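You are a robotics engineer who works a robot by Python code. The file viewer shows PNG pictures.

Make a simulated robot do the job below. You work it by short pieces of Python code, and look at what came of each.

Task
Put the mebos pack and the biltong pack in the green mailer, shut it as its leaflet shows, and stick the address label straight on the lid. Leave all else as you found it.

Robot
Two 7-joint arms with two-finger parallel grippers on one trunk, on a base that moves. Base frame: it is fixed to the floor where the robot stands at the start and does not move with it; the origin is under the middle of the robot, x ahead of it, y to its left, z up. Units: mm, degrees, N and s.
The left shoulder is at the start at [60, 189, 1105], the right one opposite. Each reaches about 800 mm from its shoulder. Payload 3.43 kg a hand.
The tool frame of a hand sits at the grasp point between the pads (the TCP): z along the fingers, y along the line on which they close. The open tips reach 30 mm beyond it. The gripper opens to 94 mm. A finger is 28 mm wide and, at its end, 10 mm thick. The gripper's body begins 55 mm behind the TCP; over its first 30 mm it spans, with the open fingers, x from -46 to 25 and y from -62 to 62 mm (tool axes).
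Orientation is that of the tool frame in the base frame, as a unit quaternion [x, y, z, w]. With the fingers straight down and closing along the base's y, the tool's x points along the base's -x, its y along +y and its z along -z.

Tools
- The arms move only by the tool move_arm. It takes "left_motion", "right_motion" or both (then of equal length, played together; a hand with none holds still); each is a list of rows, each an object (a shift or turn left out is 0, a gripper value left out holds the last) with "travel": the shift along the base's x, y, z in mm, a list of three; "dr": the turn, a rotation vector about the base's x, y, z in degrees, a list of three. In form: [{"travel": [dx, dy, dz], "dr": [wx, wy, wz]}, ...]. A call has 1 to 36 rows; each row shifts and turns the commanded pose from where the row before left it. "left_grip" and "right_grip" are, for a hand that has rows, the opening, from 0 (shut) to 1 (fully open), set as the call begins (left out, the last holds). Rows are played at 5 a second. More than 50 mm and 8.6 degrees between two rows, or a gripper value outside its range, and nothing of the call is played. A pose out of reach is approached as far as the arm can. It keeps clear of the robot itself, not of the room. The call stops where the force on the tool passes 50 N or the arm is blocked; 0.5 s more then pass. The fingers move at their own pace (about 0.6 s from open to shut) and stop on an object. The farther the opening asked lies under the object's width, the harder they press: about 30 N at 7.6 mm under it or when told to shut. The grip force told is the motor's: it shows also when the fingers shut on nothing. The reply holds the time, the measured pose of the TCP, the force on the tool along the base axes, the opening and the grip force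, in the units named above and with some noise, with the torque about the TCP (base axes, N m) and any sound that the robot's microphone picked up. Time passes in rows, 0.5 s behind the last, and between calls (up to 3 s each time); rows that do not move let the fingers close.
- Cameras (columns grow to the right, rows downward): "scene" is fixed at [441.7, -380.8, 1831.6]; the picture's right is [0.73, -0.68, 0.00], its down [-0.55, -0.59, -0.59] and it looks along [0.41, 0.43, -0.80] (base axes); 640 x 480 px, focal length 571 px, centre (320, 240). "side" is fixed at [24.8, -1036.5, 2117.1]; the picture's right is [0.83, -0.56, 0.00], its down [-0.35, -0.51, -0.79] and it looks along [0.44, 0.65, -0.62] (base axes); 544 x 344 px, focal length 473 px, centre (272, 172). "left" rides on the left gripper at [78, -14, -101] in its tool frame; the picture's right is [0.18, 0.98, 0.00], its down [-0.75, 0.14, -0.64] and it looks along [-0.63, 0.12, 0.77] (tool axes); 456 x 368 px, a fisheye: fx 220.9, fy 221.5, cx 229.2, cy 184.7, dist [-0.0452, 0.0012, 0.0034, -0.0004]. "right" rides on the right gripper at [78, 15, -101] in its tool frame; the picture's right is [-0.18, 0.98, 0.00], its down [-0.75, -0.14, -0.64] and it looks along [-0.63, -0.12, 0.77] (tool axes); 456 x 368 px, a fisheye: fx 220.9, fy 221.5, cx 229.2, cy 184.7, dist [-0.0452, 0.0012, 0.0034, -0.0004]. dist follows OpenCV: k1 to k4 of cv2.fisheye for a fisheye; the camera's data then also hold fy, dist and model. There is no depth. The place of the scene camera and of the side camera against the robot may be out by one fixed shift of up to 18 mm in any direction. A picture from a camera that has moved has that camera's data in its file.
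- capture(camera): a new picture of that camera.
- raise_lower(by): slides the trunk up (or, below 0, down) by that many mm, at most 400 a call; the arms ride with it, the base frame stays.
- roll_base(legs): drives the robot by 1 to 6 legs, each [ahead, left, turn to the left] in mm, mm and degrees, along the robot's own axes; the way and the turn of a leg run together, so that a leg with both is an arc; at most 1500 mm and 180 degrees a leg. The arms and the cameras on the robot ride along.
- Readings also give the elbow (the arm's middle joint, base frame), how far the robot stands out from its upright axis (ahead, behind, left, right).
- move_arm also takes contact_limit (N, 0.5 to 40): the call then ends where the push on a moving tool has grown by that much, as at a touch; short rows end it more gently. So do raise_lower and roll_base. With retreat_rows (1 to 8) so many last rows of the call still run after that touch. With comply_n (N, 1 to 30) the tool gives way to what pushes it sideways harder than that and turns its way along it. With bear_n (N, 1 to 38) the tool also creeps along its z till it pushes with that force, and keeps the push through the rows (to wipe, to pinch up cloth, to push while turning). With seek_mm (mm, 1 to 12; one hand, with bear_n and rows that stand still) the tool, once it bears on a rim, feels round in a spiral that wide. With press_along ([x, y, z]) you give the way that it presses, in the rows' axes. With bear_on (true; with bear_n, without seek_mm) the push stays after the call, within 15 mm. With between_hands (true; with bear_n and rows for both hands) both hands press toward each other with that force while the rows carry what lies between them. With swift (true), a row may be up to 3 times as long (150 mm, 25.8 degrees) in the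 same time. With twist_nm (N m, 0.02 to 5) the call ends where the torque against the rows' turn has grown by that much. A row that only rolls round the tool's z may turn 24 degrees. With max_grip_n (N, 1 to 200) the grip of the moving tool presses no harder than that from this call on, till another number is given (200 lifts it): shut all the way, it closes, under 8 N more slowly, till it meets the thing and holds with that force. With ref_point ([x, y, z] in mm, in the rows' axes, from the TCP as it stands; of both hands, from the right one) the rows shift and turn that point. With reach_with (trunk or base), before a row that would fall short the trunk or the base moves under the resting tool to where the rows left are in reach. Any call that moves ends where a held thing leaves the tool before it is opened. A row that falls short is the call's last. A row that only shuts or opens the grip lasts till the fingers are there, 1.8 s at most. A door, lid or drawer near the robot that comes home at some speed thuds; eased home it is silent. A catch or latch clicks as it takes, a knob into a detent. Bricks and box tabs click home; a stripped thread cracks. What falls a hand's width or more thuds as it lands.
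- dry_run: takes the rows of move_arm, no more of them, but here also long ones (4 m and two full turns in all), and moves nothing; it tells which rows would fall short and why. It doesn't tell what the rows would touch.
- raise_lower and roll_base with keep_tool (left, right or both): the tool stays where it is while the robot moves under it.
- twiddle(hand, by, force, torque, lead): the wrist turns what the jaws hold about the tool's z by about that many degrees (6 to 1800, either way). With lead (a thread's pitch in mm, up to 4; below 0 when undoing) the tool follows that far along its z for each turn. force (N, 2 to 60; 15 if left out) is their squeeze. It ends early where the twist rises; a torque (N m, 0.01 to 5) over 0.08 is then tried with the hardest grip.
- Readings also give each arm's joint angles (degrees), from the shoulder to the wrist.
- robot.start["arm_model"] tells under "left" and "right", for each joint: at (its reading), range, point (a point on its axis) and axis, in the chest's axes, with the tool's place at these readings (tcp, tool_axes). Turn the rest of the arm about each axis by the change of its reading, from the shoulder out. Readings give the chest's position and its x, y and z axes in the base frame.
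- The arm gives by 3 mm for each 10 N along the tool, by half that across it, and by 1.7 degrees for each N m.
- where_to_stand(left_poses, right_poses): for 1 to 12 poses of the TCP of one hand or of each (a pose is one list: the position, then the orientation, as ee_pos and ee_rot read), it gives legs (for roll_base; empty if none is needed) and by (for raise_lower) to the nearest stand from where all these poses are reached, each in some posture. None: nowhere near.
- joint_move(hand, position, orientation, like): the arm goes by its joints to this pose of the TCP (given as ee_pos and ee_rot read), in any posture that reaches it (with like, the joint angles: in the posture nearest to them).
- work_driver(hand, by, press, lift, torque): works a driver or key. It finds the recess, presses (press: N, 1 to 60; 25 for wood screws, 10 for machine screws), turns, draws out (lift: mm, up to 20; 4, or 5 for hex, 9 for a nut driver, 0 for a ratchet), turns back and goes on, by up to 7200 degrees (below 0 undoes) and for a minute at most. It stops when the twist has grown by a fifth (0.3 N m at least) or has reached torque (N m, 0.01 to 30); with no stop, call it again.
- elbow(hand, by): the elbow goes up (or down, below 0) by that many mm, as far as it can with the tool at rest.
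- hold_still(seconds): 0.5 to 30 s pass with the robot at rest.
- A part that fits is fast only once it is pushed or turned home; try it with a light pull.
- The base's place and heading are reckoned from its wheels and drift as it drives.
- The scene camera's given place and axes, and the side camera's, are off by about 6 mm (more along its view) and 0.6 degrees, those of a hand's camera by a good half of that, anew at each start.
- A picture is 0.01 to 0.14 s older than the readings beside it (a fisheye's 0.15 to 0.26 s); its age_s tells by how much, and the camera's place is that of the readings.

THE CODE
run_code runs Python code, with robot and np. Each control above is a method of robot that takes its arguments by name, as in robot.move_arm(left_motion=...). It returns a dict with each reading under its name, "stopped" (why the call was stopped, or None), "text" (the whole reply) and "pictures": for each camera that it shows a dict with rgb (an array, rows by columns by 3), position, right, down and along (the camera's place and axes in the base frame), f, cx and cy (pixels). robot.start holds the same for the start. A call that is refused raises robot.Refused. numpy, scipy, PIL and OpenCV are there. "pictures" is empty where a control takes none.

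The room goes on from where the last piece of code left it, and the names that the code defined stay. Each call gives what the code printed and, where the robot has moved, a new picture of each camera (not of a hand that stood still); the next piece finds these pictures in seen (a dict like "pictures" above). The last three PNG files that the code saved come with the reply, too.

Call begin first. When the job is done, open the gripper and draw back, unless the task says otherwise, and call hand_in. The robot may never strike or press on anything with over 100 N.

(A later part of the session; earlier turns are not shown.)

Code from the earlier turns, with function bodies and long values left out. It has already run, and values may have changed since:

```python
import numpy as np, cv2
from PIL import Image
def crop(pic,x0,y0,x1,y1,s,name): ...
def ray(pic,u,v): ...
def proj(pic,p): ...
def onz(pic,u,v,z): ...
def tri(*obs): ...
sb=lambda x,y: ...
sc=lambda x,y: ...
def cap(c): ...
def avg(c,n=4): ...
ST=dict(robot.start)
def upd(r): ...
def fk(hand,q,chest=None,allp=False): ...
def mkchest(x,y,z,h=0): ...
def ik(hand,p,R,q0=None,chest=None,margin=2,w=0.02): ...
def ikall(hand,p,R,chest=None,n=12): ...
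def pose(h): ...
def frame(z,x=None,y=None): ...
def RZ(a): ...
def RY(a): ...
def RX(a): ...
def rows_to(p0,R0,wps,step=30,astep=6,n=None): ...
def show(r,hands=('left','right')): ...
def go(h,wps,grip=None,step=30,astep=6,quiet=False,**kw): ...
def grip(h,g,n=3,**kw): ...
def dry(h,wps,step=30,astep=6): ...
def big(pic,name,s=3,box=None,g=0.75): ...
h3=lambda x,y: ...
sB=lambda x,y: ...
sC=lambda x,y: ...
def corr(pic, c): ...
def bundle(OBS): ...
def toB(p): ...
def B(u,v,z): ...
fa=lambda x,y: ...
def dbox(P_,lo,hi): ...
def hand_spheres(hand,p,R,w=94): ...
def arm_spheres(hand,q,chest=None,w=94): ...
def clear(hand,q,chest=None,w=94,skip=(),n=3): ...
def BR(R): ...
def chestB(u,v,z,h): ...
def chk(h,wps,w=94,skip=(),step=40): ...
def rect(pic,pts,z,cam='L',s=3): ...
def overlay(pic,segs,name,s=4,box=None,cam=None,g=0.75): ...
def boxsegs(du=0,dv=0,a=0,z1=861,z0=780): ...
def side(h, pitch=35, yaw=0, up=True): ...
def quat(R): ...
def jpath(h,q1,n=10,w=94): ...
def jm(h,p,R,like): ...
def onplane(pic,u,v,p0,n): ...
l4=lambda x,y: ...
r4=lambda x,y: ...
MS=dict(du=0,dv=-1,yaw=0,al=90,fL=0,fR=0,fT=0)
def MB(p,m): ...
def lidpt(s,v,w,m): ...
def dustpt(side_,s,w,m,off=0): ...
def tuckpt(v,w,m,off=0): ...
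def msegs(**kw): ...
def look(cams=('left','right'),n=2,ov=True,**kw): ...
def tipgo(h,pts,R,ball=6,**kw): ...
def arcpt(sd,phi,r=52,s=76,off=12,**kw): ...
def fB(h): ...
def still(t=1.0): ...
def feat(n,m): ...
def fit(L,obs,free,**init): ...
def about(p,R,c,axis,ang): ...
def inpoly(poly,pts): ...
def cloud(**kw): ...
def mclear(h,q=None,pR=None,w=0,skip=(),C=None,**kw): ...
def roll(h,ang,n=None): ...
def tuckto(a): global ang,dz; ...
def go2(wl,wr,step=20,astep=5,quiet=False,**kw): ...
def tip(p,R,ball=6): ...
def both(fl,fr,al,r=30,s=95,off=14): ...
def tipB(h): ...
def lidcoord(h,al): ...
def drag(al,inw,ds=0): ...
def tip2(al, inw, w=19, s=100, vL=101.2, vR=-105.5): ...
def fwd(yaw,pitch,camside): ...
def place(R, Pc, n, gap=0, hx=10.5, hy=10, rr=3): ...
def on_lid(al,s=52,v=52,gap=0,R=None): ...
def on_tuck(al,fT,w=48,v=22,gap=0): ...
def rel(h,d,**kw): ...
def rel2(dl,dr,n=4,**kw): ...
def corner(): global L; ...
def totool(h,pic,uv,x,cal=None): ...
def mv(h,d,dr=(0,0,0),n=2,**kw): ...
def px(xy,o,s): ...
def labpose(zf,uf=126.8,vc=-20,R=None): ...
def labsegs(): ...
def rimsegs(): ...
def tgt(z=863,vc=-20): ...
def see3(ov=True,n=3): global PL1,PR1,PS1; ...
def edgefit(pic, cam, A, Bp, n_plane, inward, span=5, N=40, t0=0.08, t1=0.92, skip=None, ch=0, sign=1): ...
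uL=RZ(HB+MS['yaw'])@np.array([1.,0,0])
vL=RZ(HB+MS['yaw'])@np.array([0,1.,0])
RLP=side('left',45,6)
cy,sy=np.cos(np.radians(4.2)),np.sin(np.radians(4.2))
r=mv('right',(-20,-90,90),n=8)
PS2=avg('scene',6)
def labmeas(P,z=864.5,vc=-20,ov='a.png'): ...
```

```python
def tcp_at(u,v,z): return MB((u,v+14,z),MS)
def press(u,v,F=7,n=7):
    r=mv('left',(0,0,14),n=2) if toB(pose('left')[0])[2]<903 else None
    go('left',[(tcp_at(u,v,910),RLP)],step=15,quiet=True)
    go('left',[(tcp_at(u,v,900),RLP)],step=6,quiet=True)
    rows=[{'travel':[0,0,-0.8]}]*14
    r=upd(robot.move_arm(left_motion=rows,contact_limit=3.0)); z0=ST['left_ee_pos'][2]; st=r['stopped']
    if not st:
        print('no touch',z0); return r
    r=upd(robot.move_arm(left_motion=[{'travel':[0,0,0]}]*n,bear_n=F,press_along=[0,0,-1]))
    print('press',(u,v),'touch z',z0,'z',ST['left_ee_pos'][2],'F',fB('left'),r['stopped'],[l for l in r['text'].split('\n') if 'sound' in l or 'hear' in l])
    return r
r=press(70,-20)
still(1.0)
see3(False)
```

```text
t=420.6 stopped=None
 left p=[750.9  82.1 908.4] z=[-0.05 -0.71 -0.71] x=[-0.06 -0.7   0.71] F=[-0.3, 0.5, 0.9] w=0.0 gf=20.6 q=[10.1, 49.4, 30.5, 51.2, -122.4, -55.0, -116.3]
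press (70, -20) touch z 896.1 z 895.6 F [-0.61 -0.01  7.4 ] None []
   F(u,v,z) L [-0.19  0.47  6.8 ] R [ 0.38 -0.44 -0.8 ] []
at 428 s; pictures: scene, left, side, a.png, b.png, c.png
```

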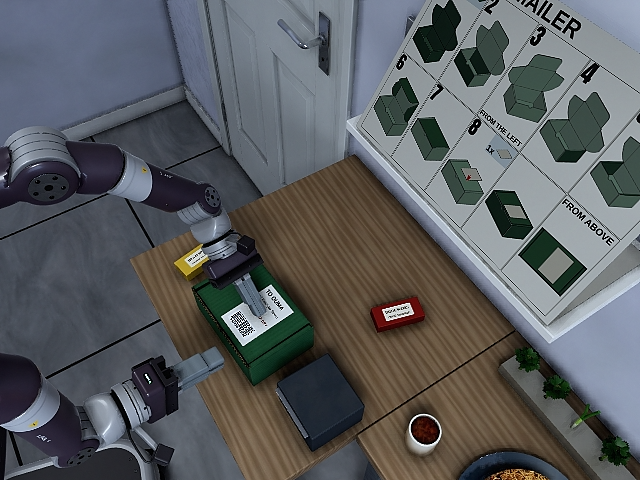

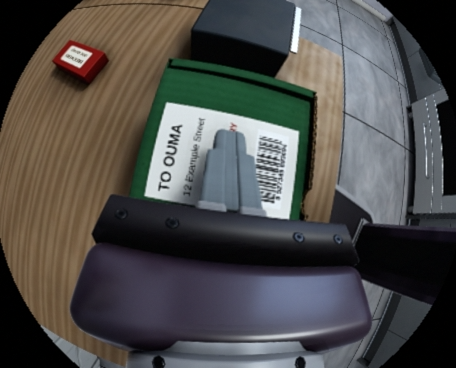

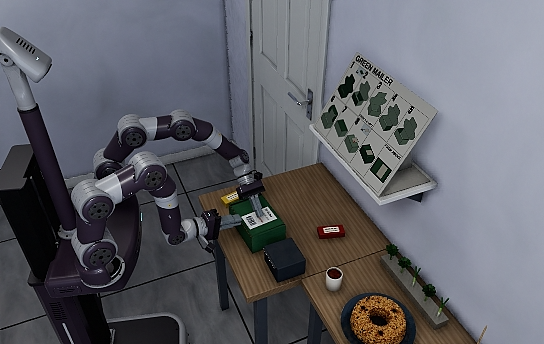

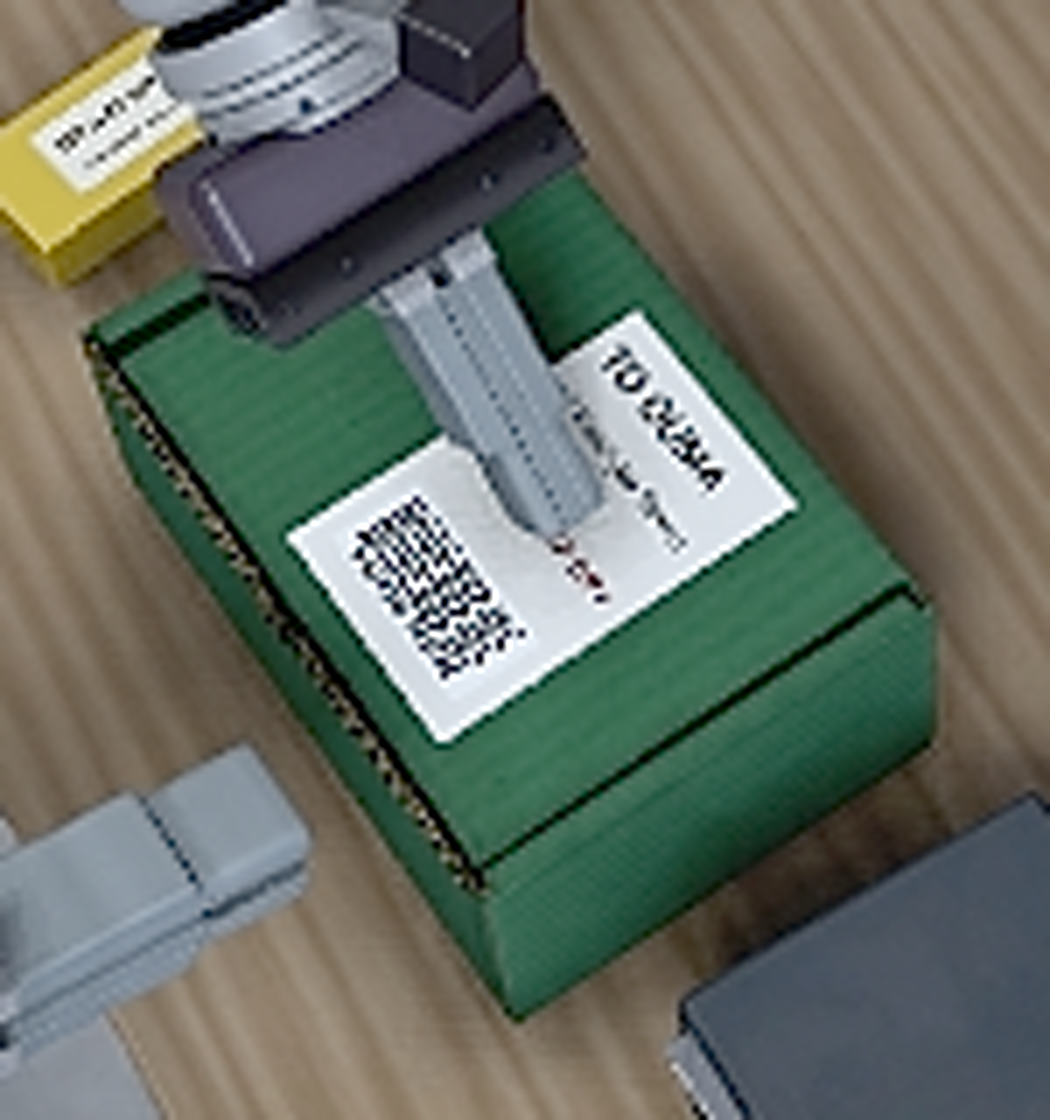

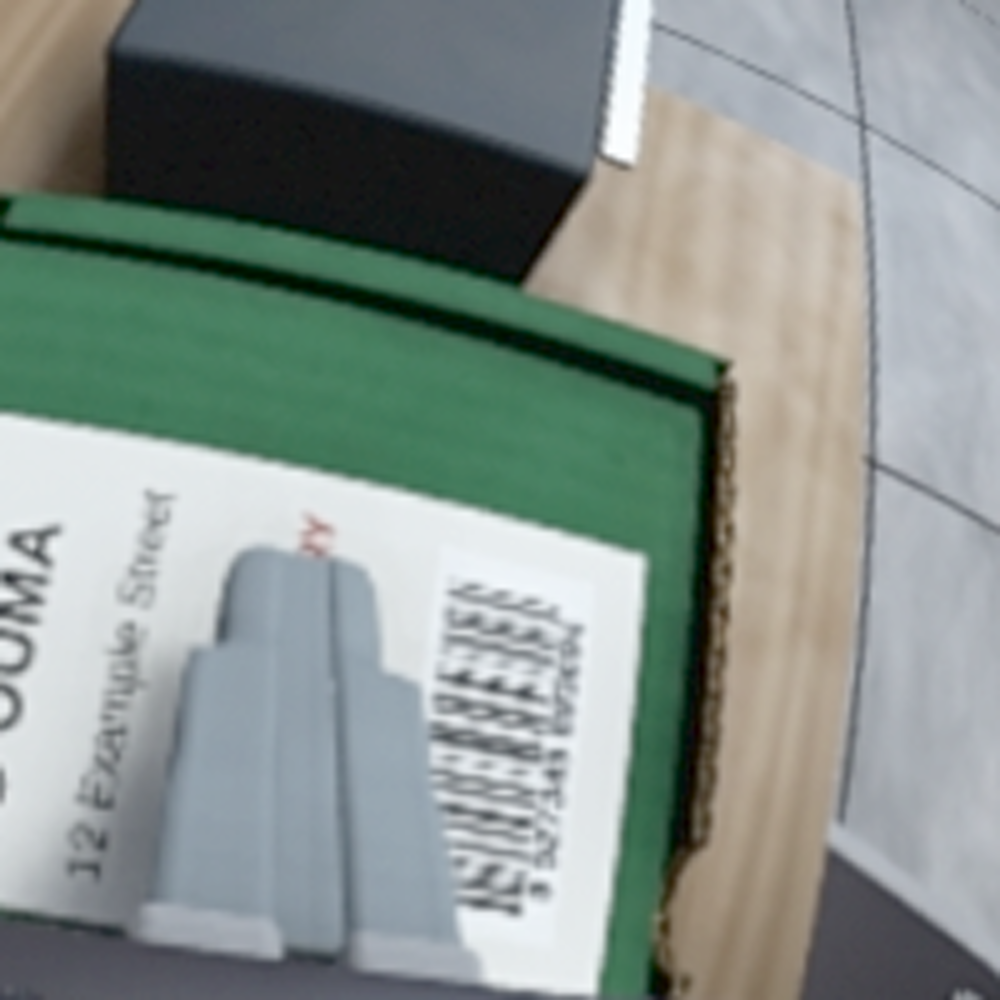

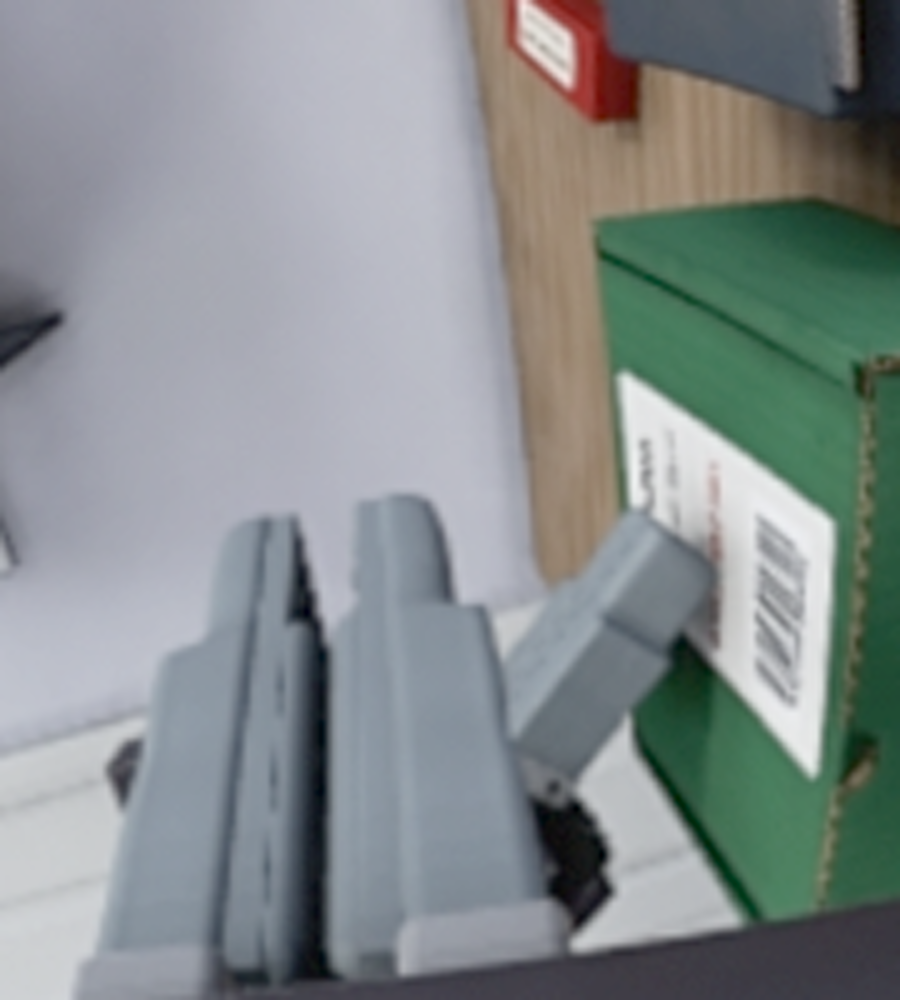

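```python
for u,v in [(113,-48),(113,-20),(113,8),(70,8),(28,8),(28,-20),(28,-48),(70,-48)]:
    r=press(u,v,F=7,n=6)
r=mv('left',(0,0,16),n=2)
PS3=avg('scene',5); labmeas(PS3); big(PS3,'a.png',7,(180,240,330,400),0.6)
```

```text
t=428.8 stopped=None
 left p=[699.2  87.5 907. ] z=[-0.06 -0.71 -0.7 ] x=[-0.05 -0.7   0.71] F=[-0.3, -0.6, 0.6] w=0.0 gf=20.8 q=[9.0, 37.2, 40.4, 62.5, -115.8, -50.5, -125.5]
press (113, -48) touch z 897.1 z 896.3 F [-0.96  0.23  6.6 ] None []
t=435.0 stopped=None
 left p=[735.6  53.6 907.1] z=[-0.05 -0.71 -0.71] x=[-0.05 -0.71  0.71] F=[0.7, 0.3, -0.3] w=0.0 gf=20.9 q=[6.4, 48.2, 31.7, 52.5, -120.1, -52.0, -115.6]
press (113, -20) touch z 896.7 z 896.4 F [-0.16 -0.23  7.2 ] None []
t=440.5 stopped=None
 left p=[736.8  82.1 907.5] z=[-0.06 -0.71 -0.71] x=[-0.05 -0.7   0.71] F=[0.5, -0.2, -0.2] w=0.0 gf=21.2 q=[9.7, 46.8, 32.7, 53.9, -121.1, -53.9, -118.3]
press (113, 8) touch z 897.2 z 896.8 F [ 0.21 -0.06  7.3 ] None []
t=446.1 stopped=None
 left p=[742.9 110.  908.4] z=[-0.05 -0.7  -0.71] x=[-0.06 -0.71  0.7 ] F=[0.5, -0.3, 0.2] w=0.0 gf=20.5 q=[12.7, 45.8, 33.2, 54.8, -122.3, -55.1, -120.2]
press (70, 8) touch z 895.5 z 895.1 F [-1.75  1.82  7.5 ] None []
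t=453.0 stopped=None
 left p=[699.7 114.2 906.4] z=[-0.06 -0.71 -0.7 ] x=[-0.05 -0.7   0.71] F=[0.2, 0.3, 0.3] w=0.0 gf=20.7 q=[12.5, 36.1, 40.9, 63.9, -117.3, -52.1, -127.7]
press (28, 8) touch z 893.9 z 893.5 F [-0.1  -0.02  7.5 ] None []
t=459.4 stopped=None
 left p=[656.5 120.1 905.4] z=[-0.05 -0.71 -0.71] x=[-0.05 -0.71  0.71] F=[0.1, 0.2, -0.8] w=0.0 gf=20.5 q=[11.6, 27.1, 47.9, 72.3, -111.7, -48.6, -134.7]
press (28, -20) touch z 895.0 z 893.8 F [-2.94 -1.15  7.3 ] None []
t=465.3 stopped=None
 left p=[655.2  92.4 904.9] z=[-0.06 -0.7  -0.71] x=[-0.05 -0.71  0.71] F=[0.0, 0.6, -0.4] w=0.0 gf=20.2 q=[8.0, 28.5, 46.9, 70.8, -110.6, -47.4, -132.4]
press (28, -48) touch z 894.9 z 894.5 F [-0.29 -1.78  6.4 ] None []
t=471.4 stopped=None
 left p=[650.5  63.5 905.6] z=[-0.04 -0.71 -0.71] x=[-0.05 -0.71  0.71] F=[-1.0, 0.4, 0.3] w=0.0 gf=20.8 q=[3.8, 28.9, 46.8, 69.9, -107.9, -44.8, -131.1]
press (70, -48) touch z 894.6 z 894.3 F [-0.69 -0.13  7.3 ] None []
t=477.8 stopped=None
 left p=[692.2  60.2 907.5] z=[-0.05 -0.7  -0.71] x=[-0.05 -0.71  0.71] F=[-0.3, 0.3, -0.2] w=0.0 gf=20.8 q=[5.5, 37.7, 39.4, 62.5, -114.5, -48.2, -123.5]
label left  [-0.71  0.39  1.34]
label right [0.43 0.12 0.17]
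label near  [ 0.52 -0.99  0.2 ]
box right gap [-0.03 -0.28  0.26]
box front bottom [0.14 2.55 0.32]
at 478 s; pictures: scene, left, side, a.png
```

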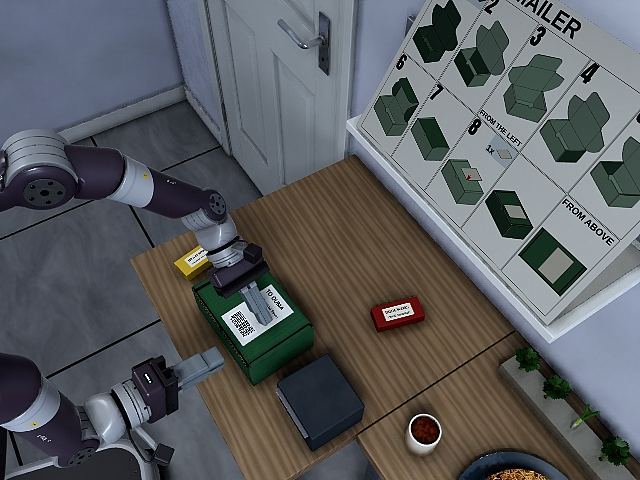

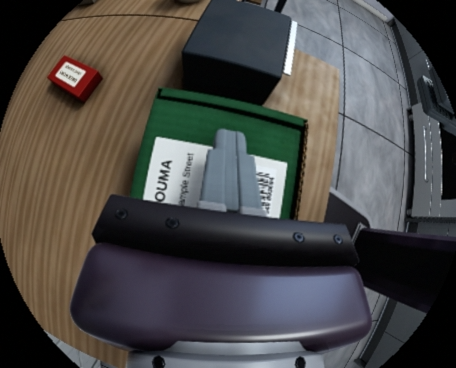

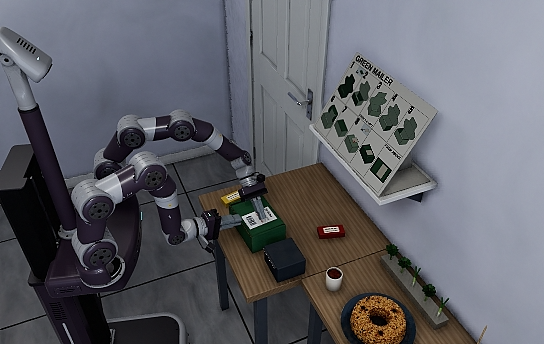

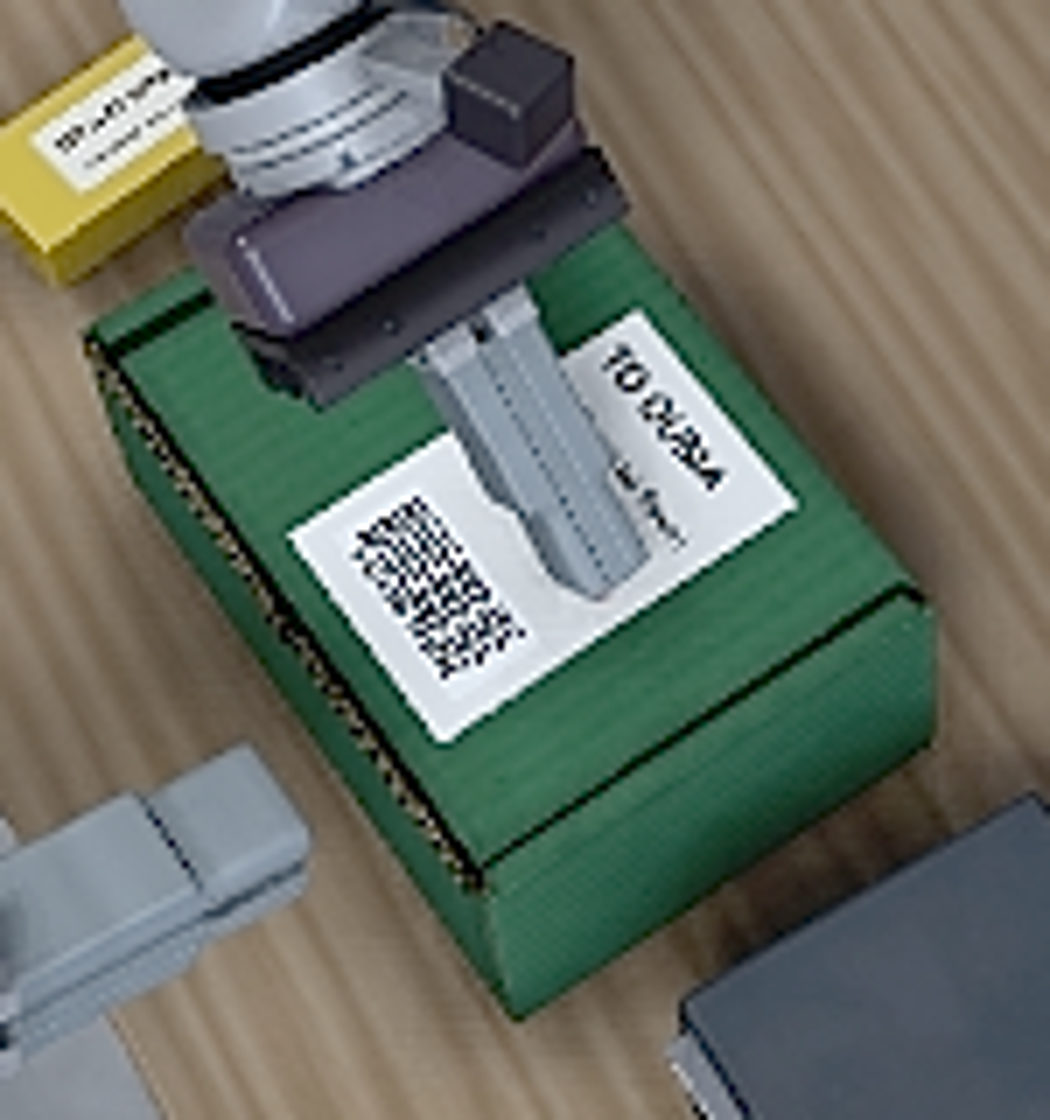

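```python
r=press(70,-20,F=2.5,n=5)
A0=avg('left',4); S0=avg('scene',5); p0=pose('left')[0]
rows=[{'travel':(-vL*0.5).tolist()}]*9
r=upd(robot.move_arm(left_motion=rows,bear_n=2.0,press_along=[0,0,-1])); show(r,('left',)); still(0.8)
A1=avg('left',4); S1=avg('scene',5); print('moved',(toB(pose('left')[0])-toB(p0)).round(1))
print('before'); labmeas(S0); print('after'); labmeas(S1)
big(A0,'a.png',5,(120,40,340,220),0.6); big(A1,'b.png',5,(120,40,340,220),0.6)
r=mv('left',(0,0,16),n=2)
```

```text
press (70, -20) touch z 894.7 z 894.5 F [1.31 0.04 2.4 ] None []
t=485.2 stopped=None
 left p=[696.7  81.9 895.8] z=[-0.05 -0.7  -0.71] x=[-0.05 -0.71  0.71] F=[1.0, 1.3, 2.6] w=0.0 gf=20.6 q=[8.2, 38.7, 40.3, 62.2, -114.8, -49.1, -126.4]
   F(u,v,z) L [-0.16  0.89  2.3 ] R [-0.06 -0.21 -0.7 ] []
moved [ 1.1 -4.   1.2]
before
label left  [-0.61  0.51  1.5 ]
label right [0.49 0.05 0.16]
label near  [ 0.53 -0.97  0.19]
box right gap [-0.05 -0.28  0.25]
box front bottom [0.15 2.55 0.38]
after
label left  [-1.41  0.24  1.19]
label right [ 0.66 -0.18  0.18]
label near  [ 0.47 -0.98  0.18]
box right gap [ 0.01 -0.47  0.2 ]
box front bottom [0.17 2.56 0.45]
t=486.8 stopped=None
 left p=[696.   81.4 910.9] z=[-0.05 -0.7  -0.71] x=[-0.05 -0.71  0.7 ] F=[0.2, 0.3, 0.9] w=0.0 gf=20.6 q=[8.2, 36.5, 39.8, 63.6, -115.7, -49.6, -124.8]
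at 487 s; pictures: scene, left, side, a.png, b.png
```

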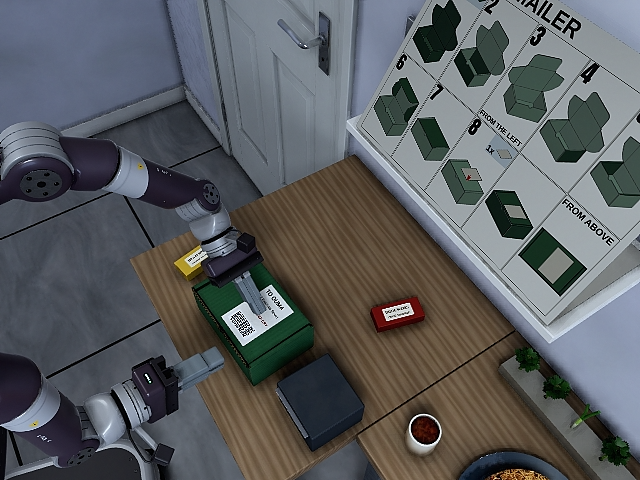

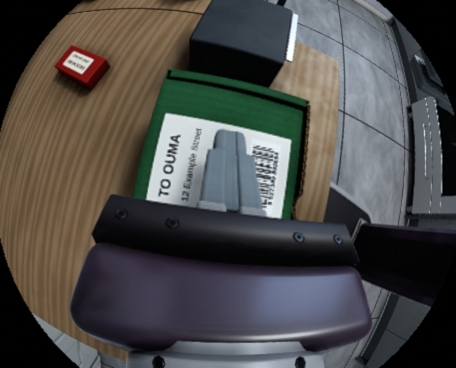

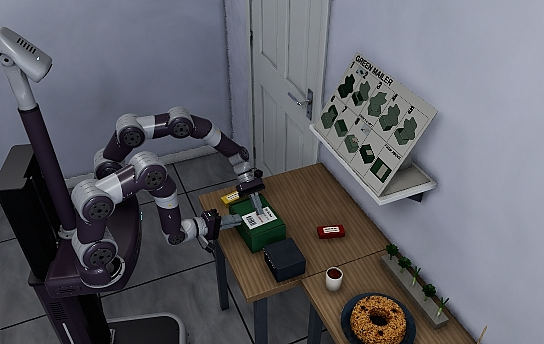

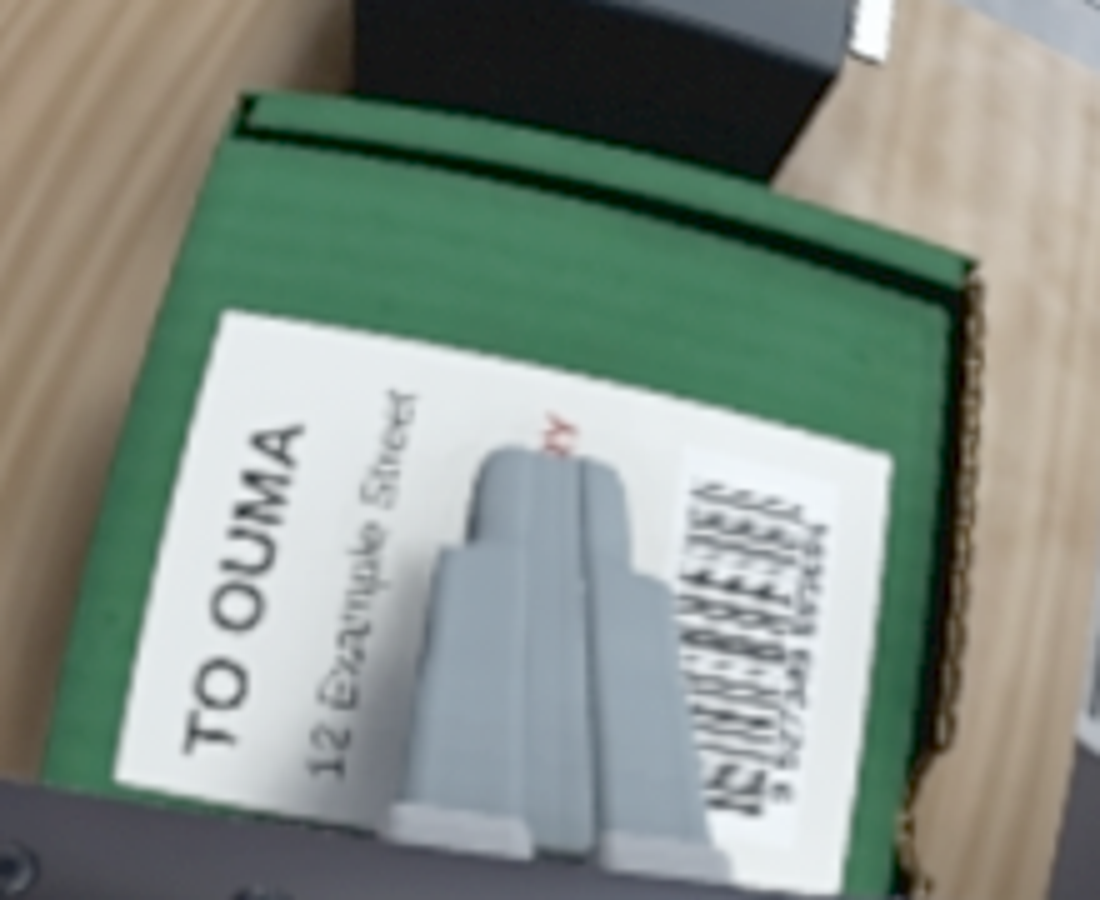

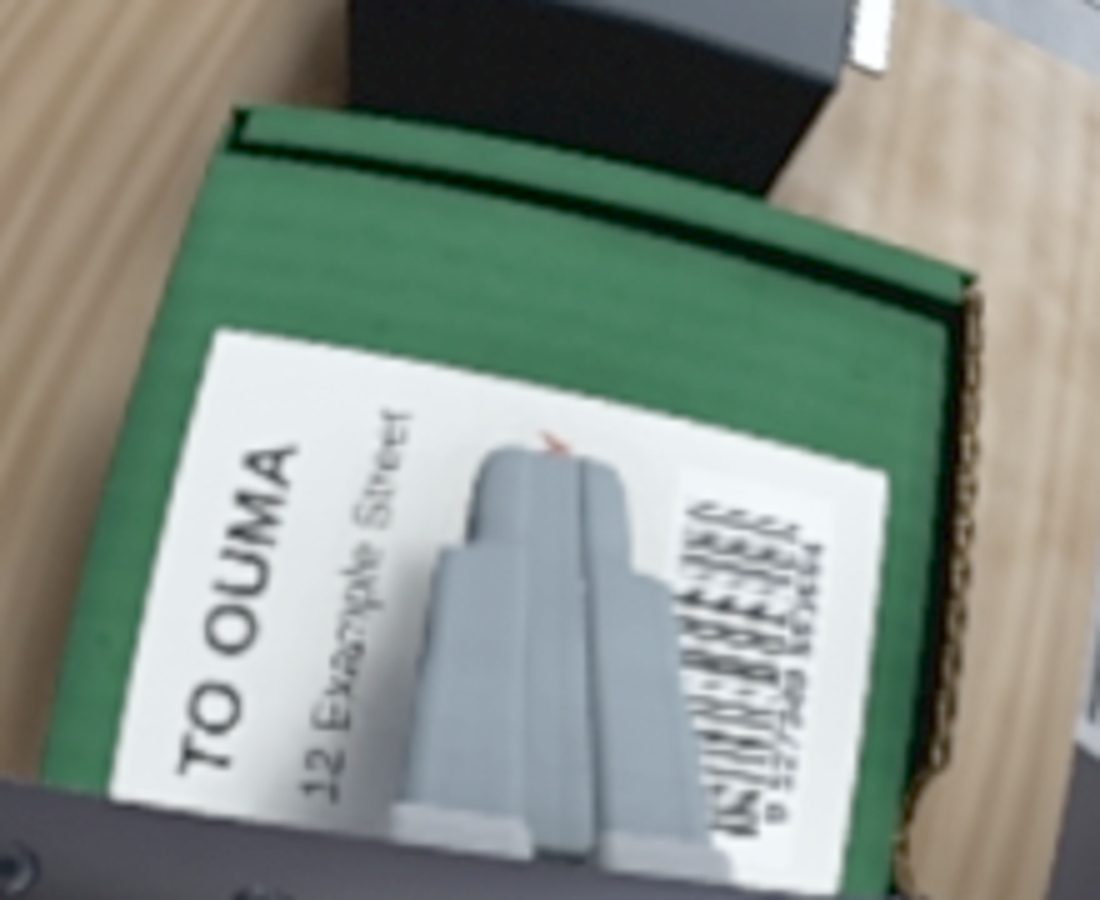

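```python
wl=[(B(80,20,980),RLP),(B(40,150,1040),side('left',40,10))]
chk('left',wl,94,skip=('box',))
go('left',wl[:1],step=20)
go('left',wl[1:],step=25,grip=1.0)
p_,R_=pose('right')
wr=[(B(-70,-190,1030),R_)]
chk('right',wr,94)
go('right',wr,step=25,grip=1.0)
still(8.0)
PF=avg('scene',5); labmeas(PF)
s0=robot.start['pictures']['scene']['rgb']
both=np.concatenate([s0[130:480,110:640],PF['rgb'][130:480,110:640]],0)
Image.fromarray((255*(both/255.)**0.75).astype(np.uint8)).resize((int(530*1.8),int(700*1.8)),Image.BICUBIC).save('a.png')
big(PF,'b.png',7,(180,240,330,400),0.6)
big(avg('side',4),'c.png',7,(200,170,350,290),0.6)
```

```text
worst (138, 'table', 'hand', array([ 87.,   3., 945.])) end q [  31.9   14.    39.3   79.7 -124.8  -67.9 -128.5]
t=488.1 stopped=None
 left p=[688.9 116.5 979.8] z=[-0.06 -0.71 -0.7 ] x=[-0.05 -0.7   0.71] F=[0.5, -0.8, -0.3] w=0.0 gf=20.9 q=[12.3, 25.8, 38.4, 70.7, -121.0, -55.1, -121.2]
t=489.8 stopped=None
 left p=[ 672.   253.6 1038.9] z=[-0.   -0.77 -0.64] x=[-0.   -0.64  0.77] F=[-0.8, 0.5, 0.3] w=94.2 gf=0.0 q=[32.1, 13.6, 39.7, 80.0, -124.6, -68.0, -128.8]
worst (95, 'box', 'hand', array([ -52., -140., 1001.])) end q [ -6.9   1.3  51.9 121.6 -13.2 -73.4 -88.1]
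t=491.2 stopped=None
 right p=[ 502.1  -64.7 1029. ] z=[ 0.97 -0.11 -0.2 ] x=[-0.11 -0.99 -0.01] F=[0.7, -0.3, 0.8] w=93.8 gf=0.1 q=[-6.6, 0.6, 52.2, 121.9, -13.5, -73.1, -88.3]
   F(u,v,z) L [-0.48  0.42  0.1 ] R [-0.57 -0.21 -0.1 ] []
label left  [-0.5   0.6   0.22]
label right [ 0.63 -0.13  0.17]
label near  [ 0.49 -0.98  0.19]
box right gap [ 0.01 -0.46  0.2 ]
box front bottom [0.13 2.56 0.58]
at 499 s; pictures: scene, right, left, side, a.png, b.png, c.png
```

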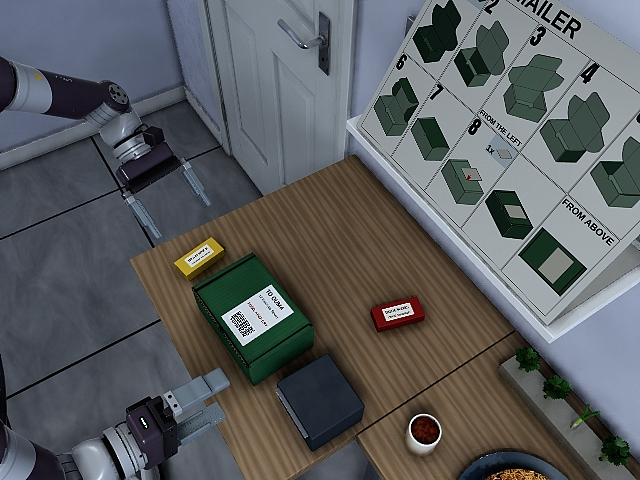

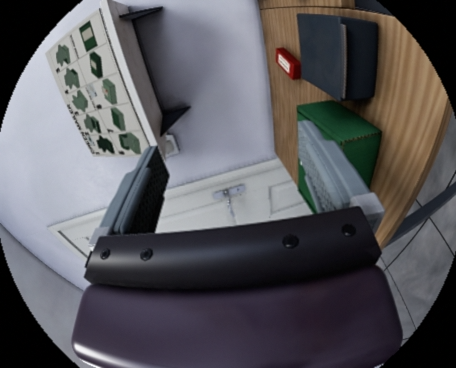

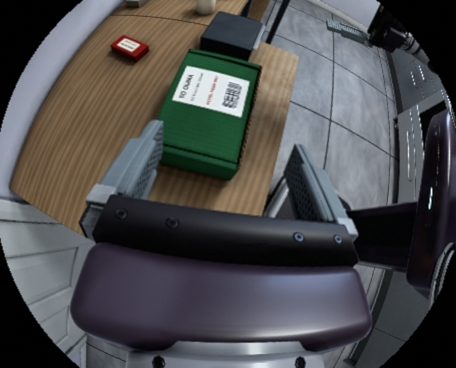

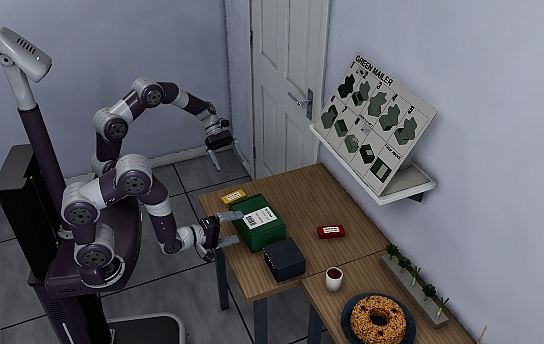

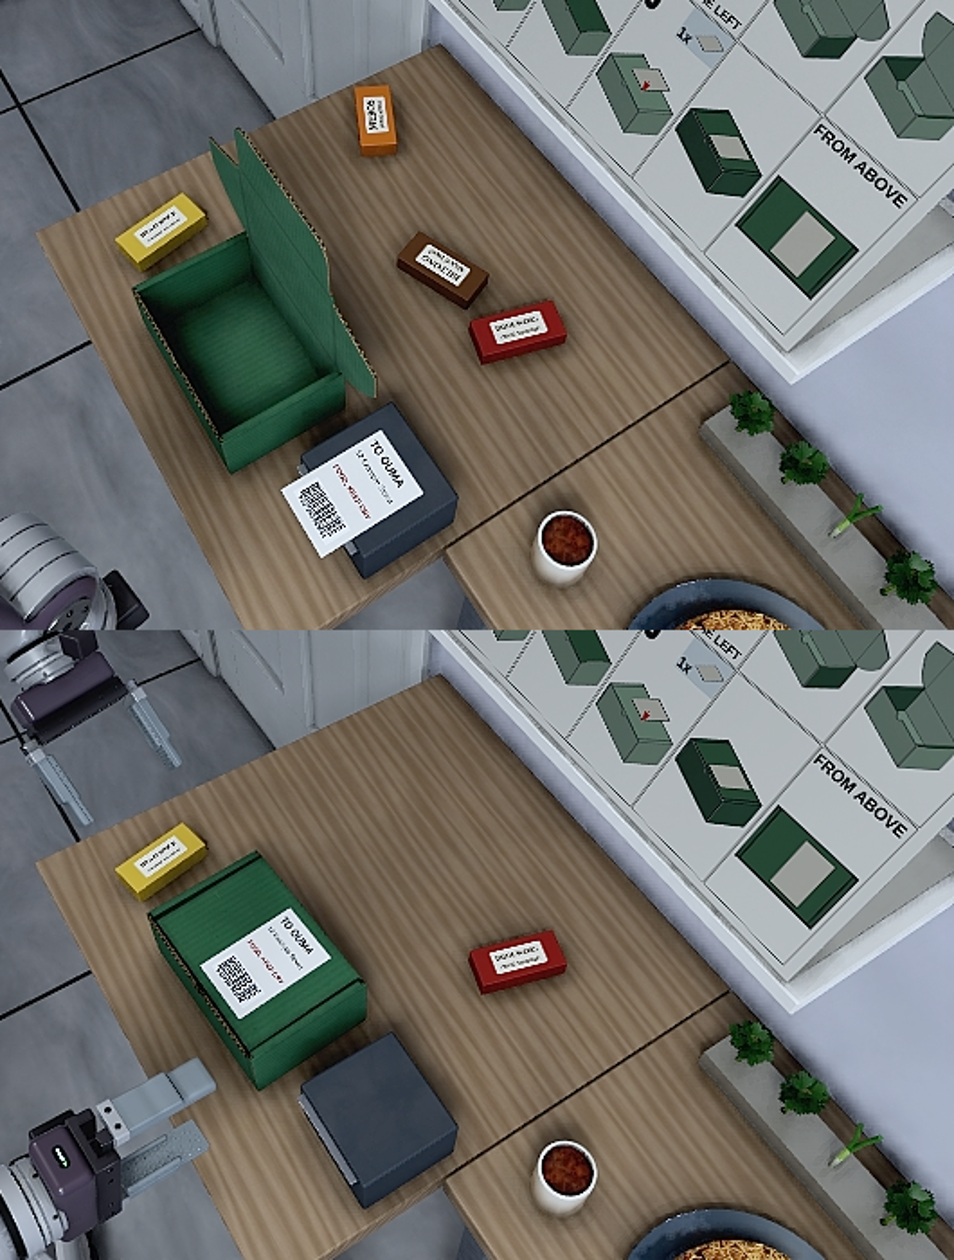

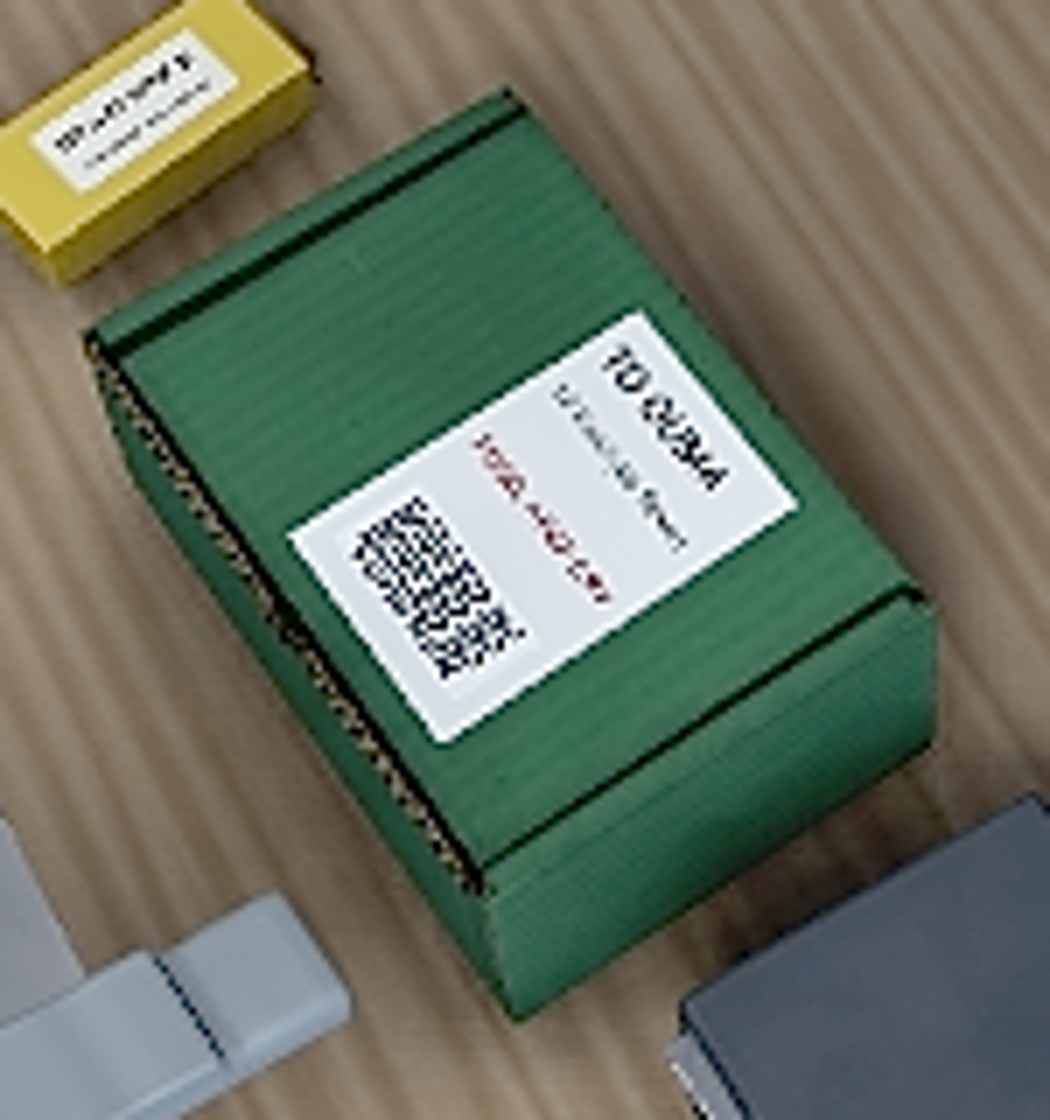

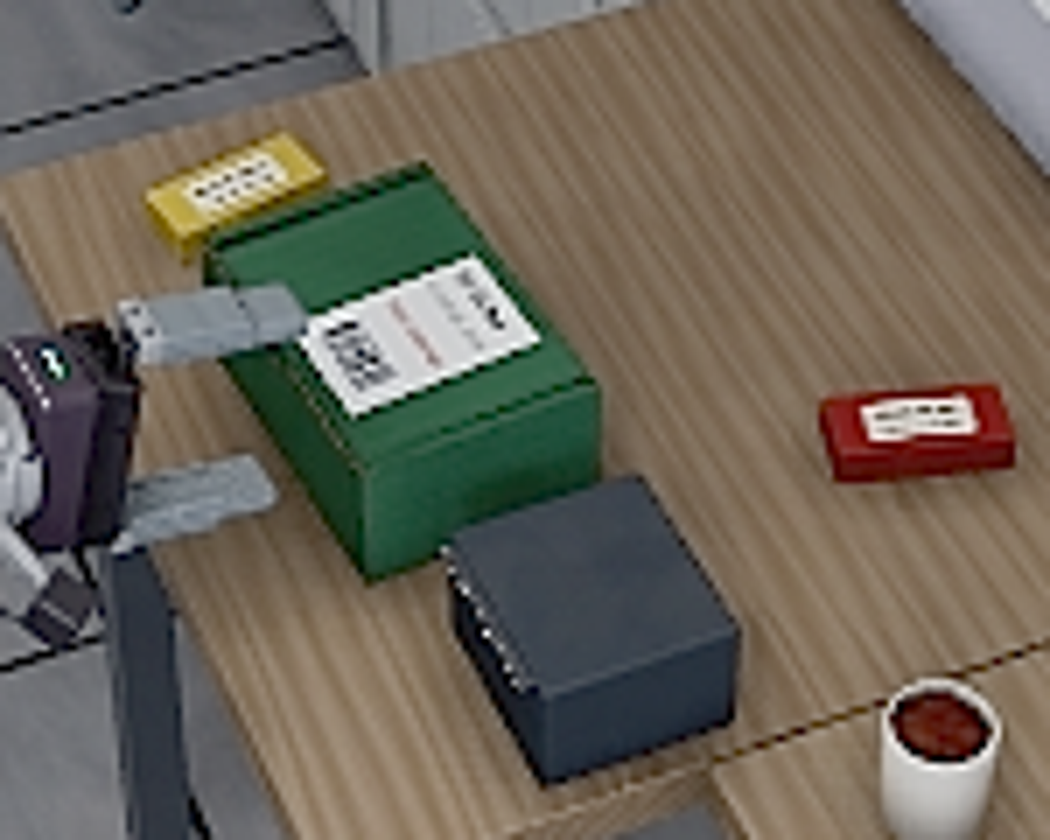

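Request:
hand_in()

```text
Handed in.
```

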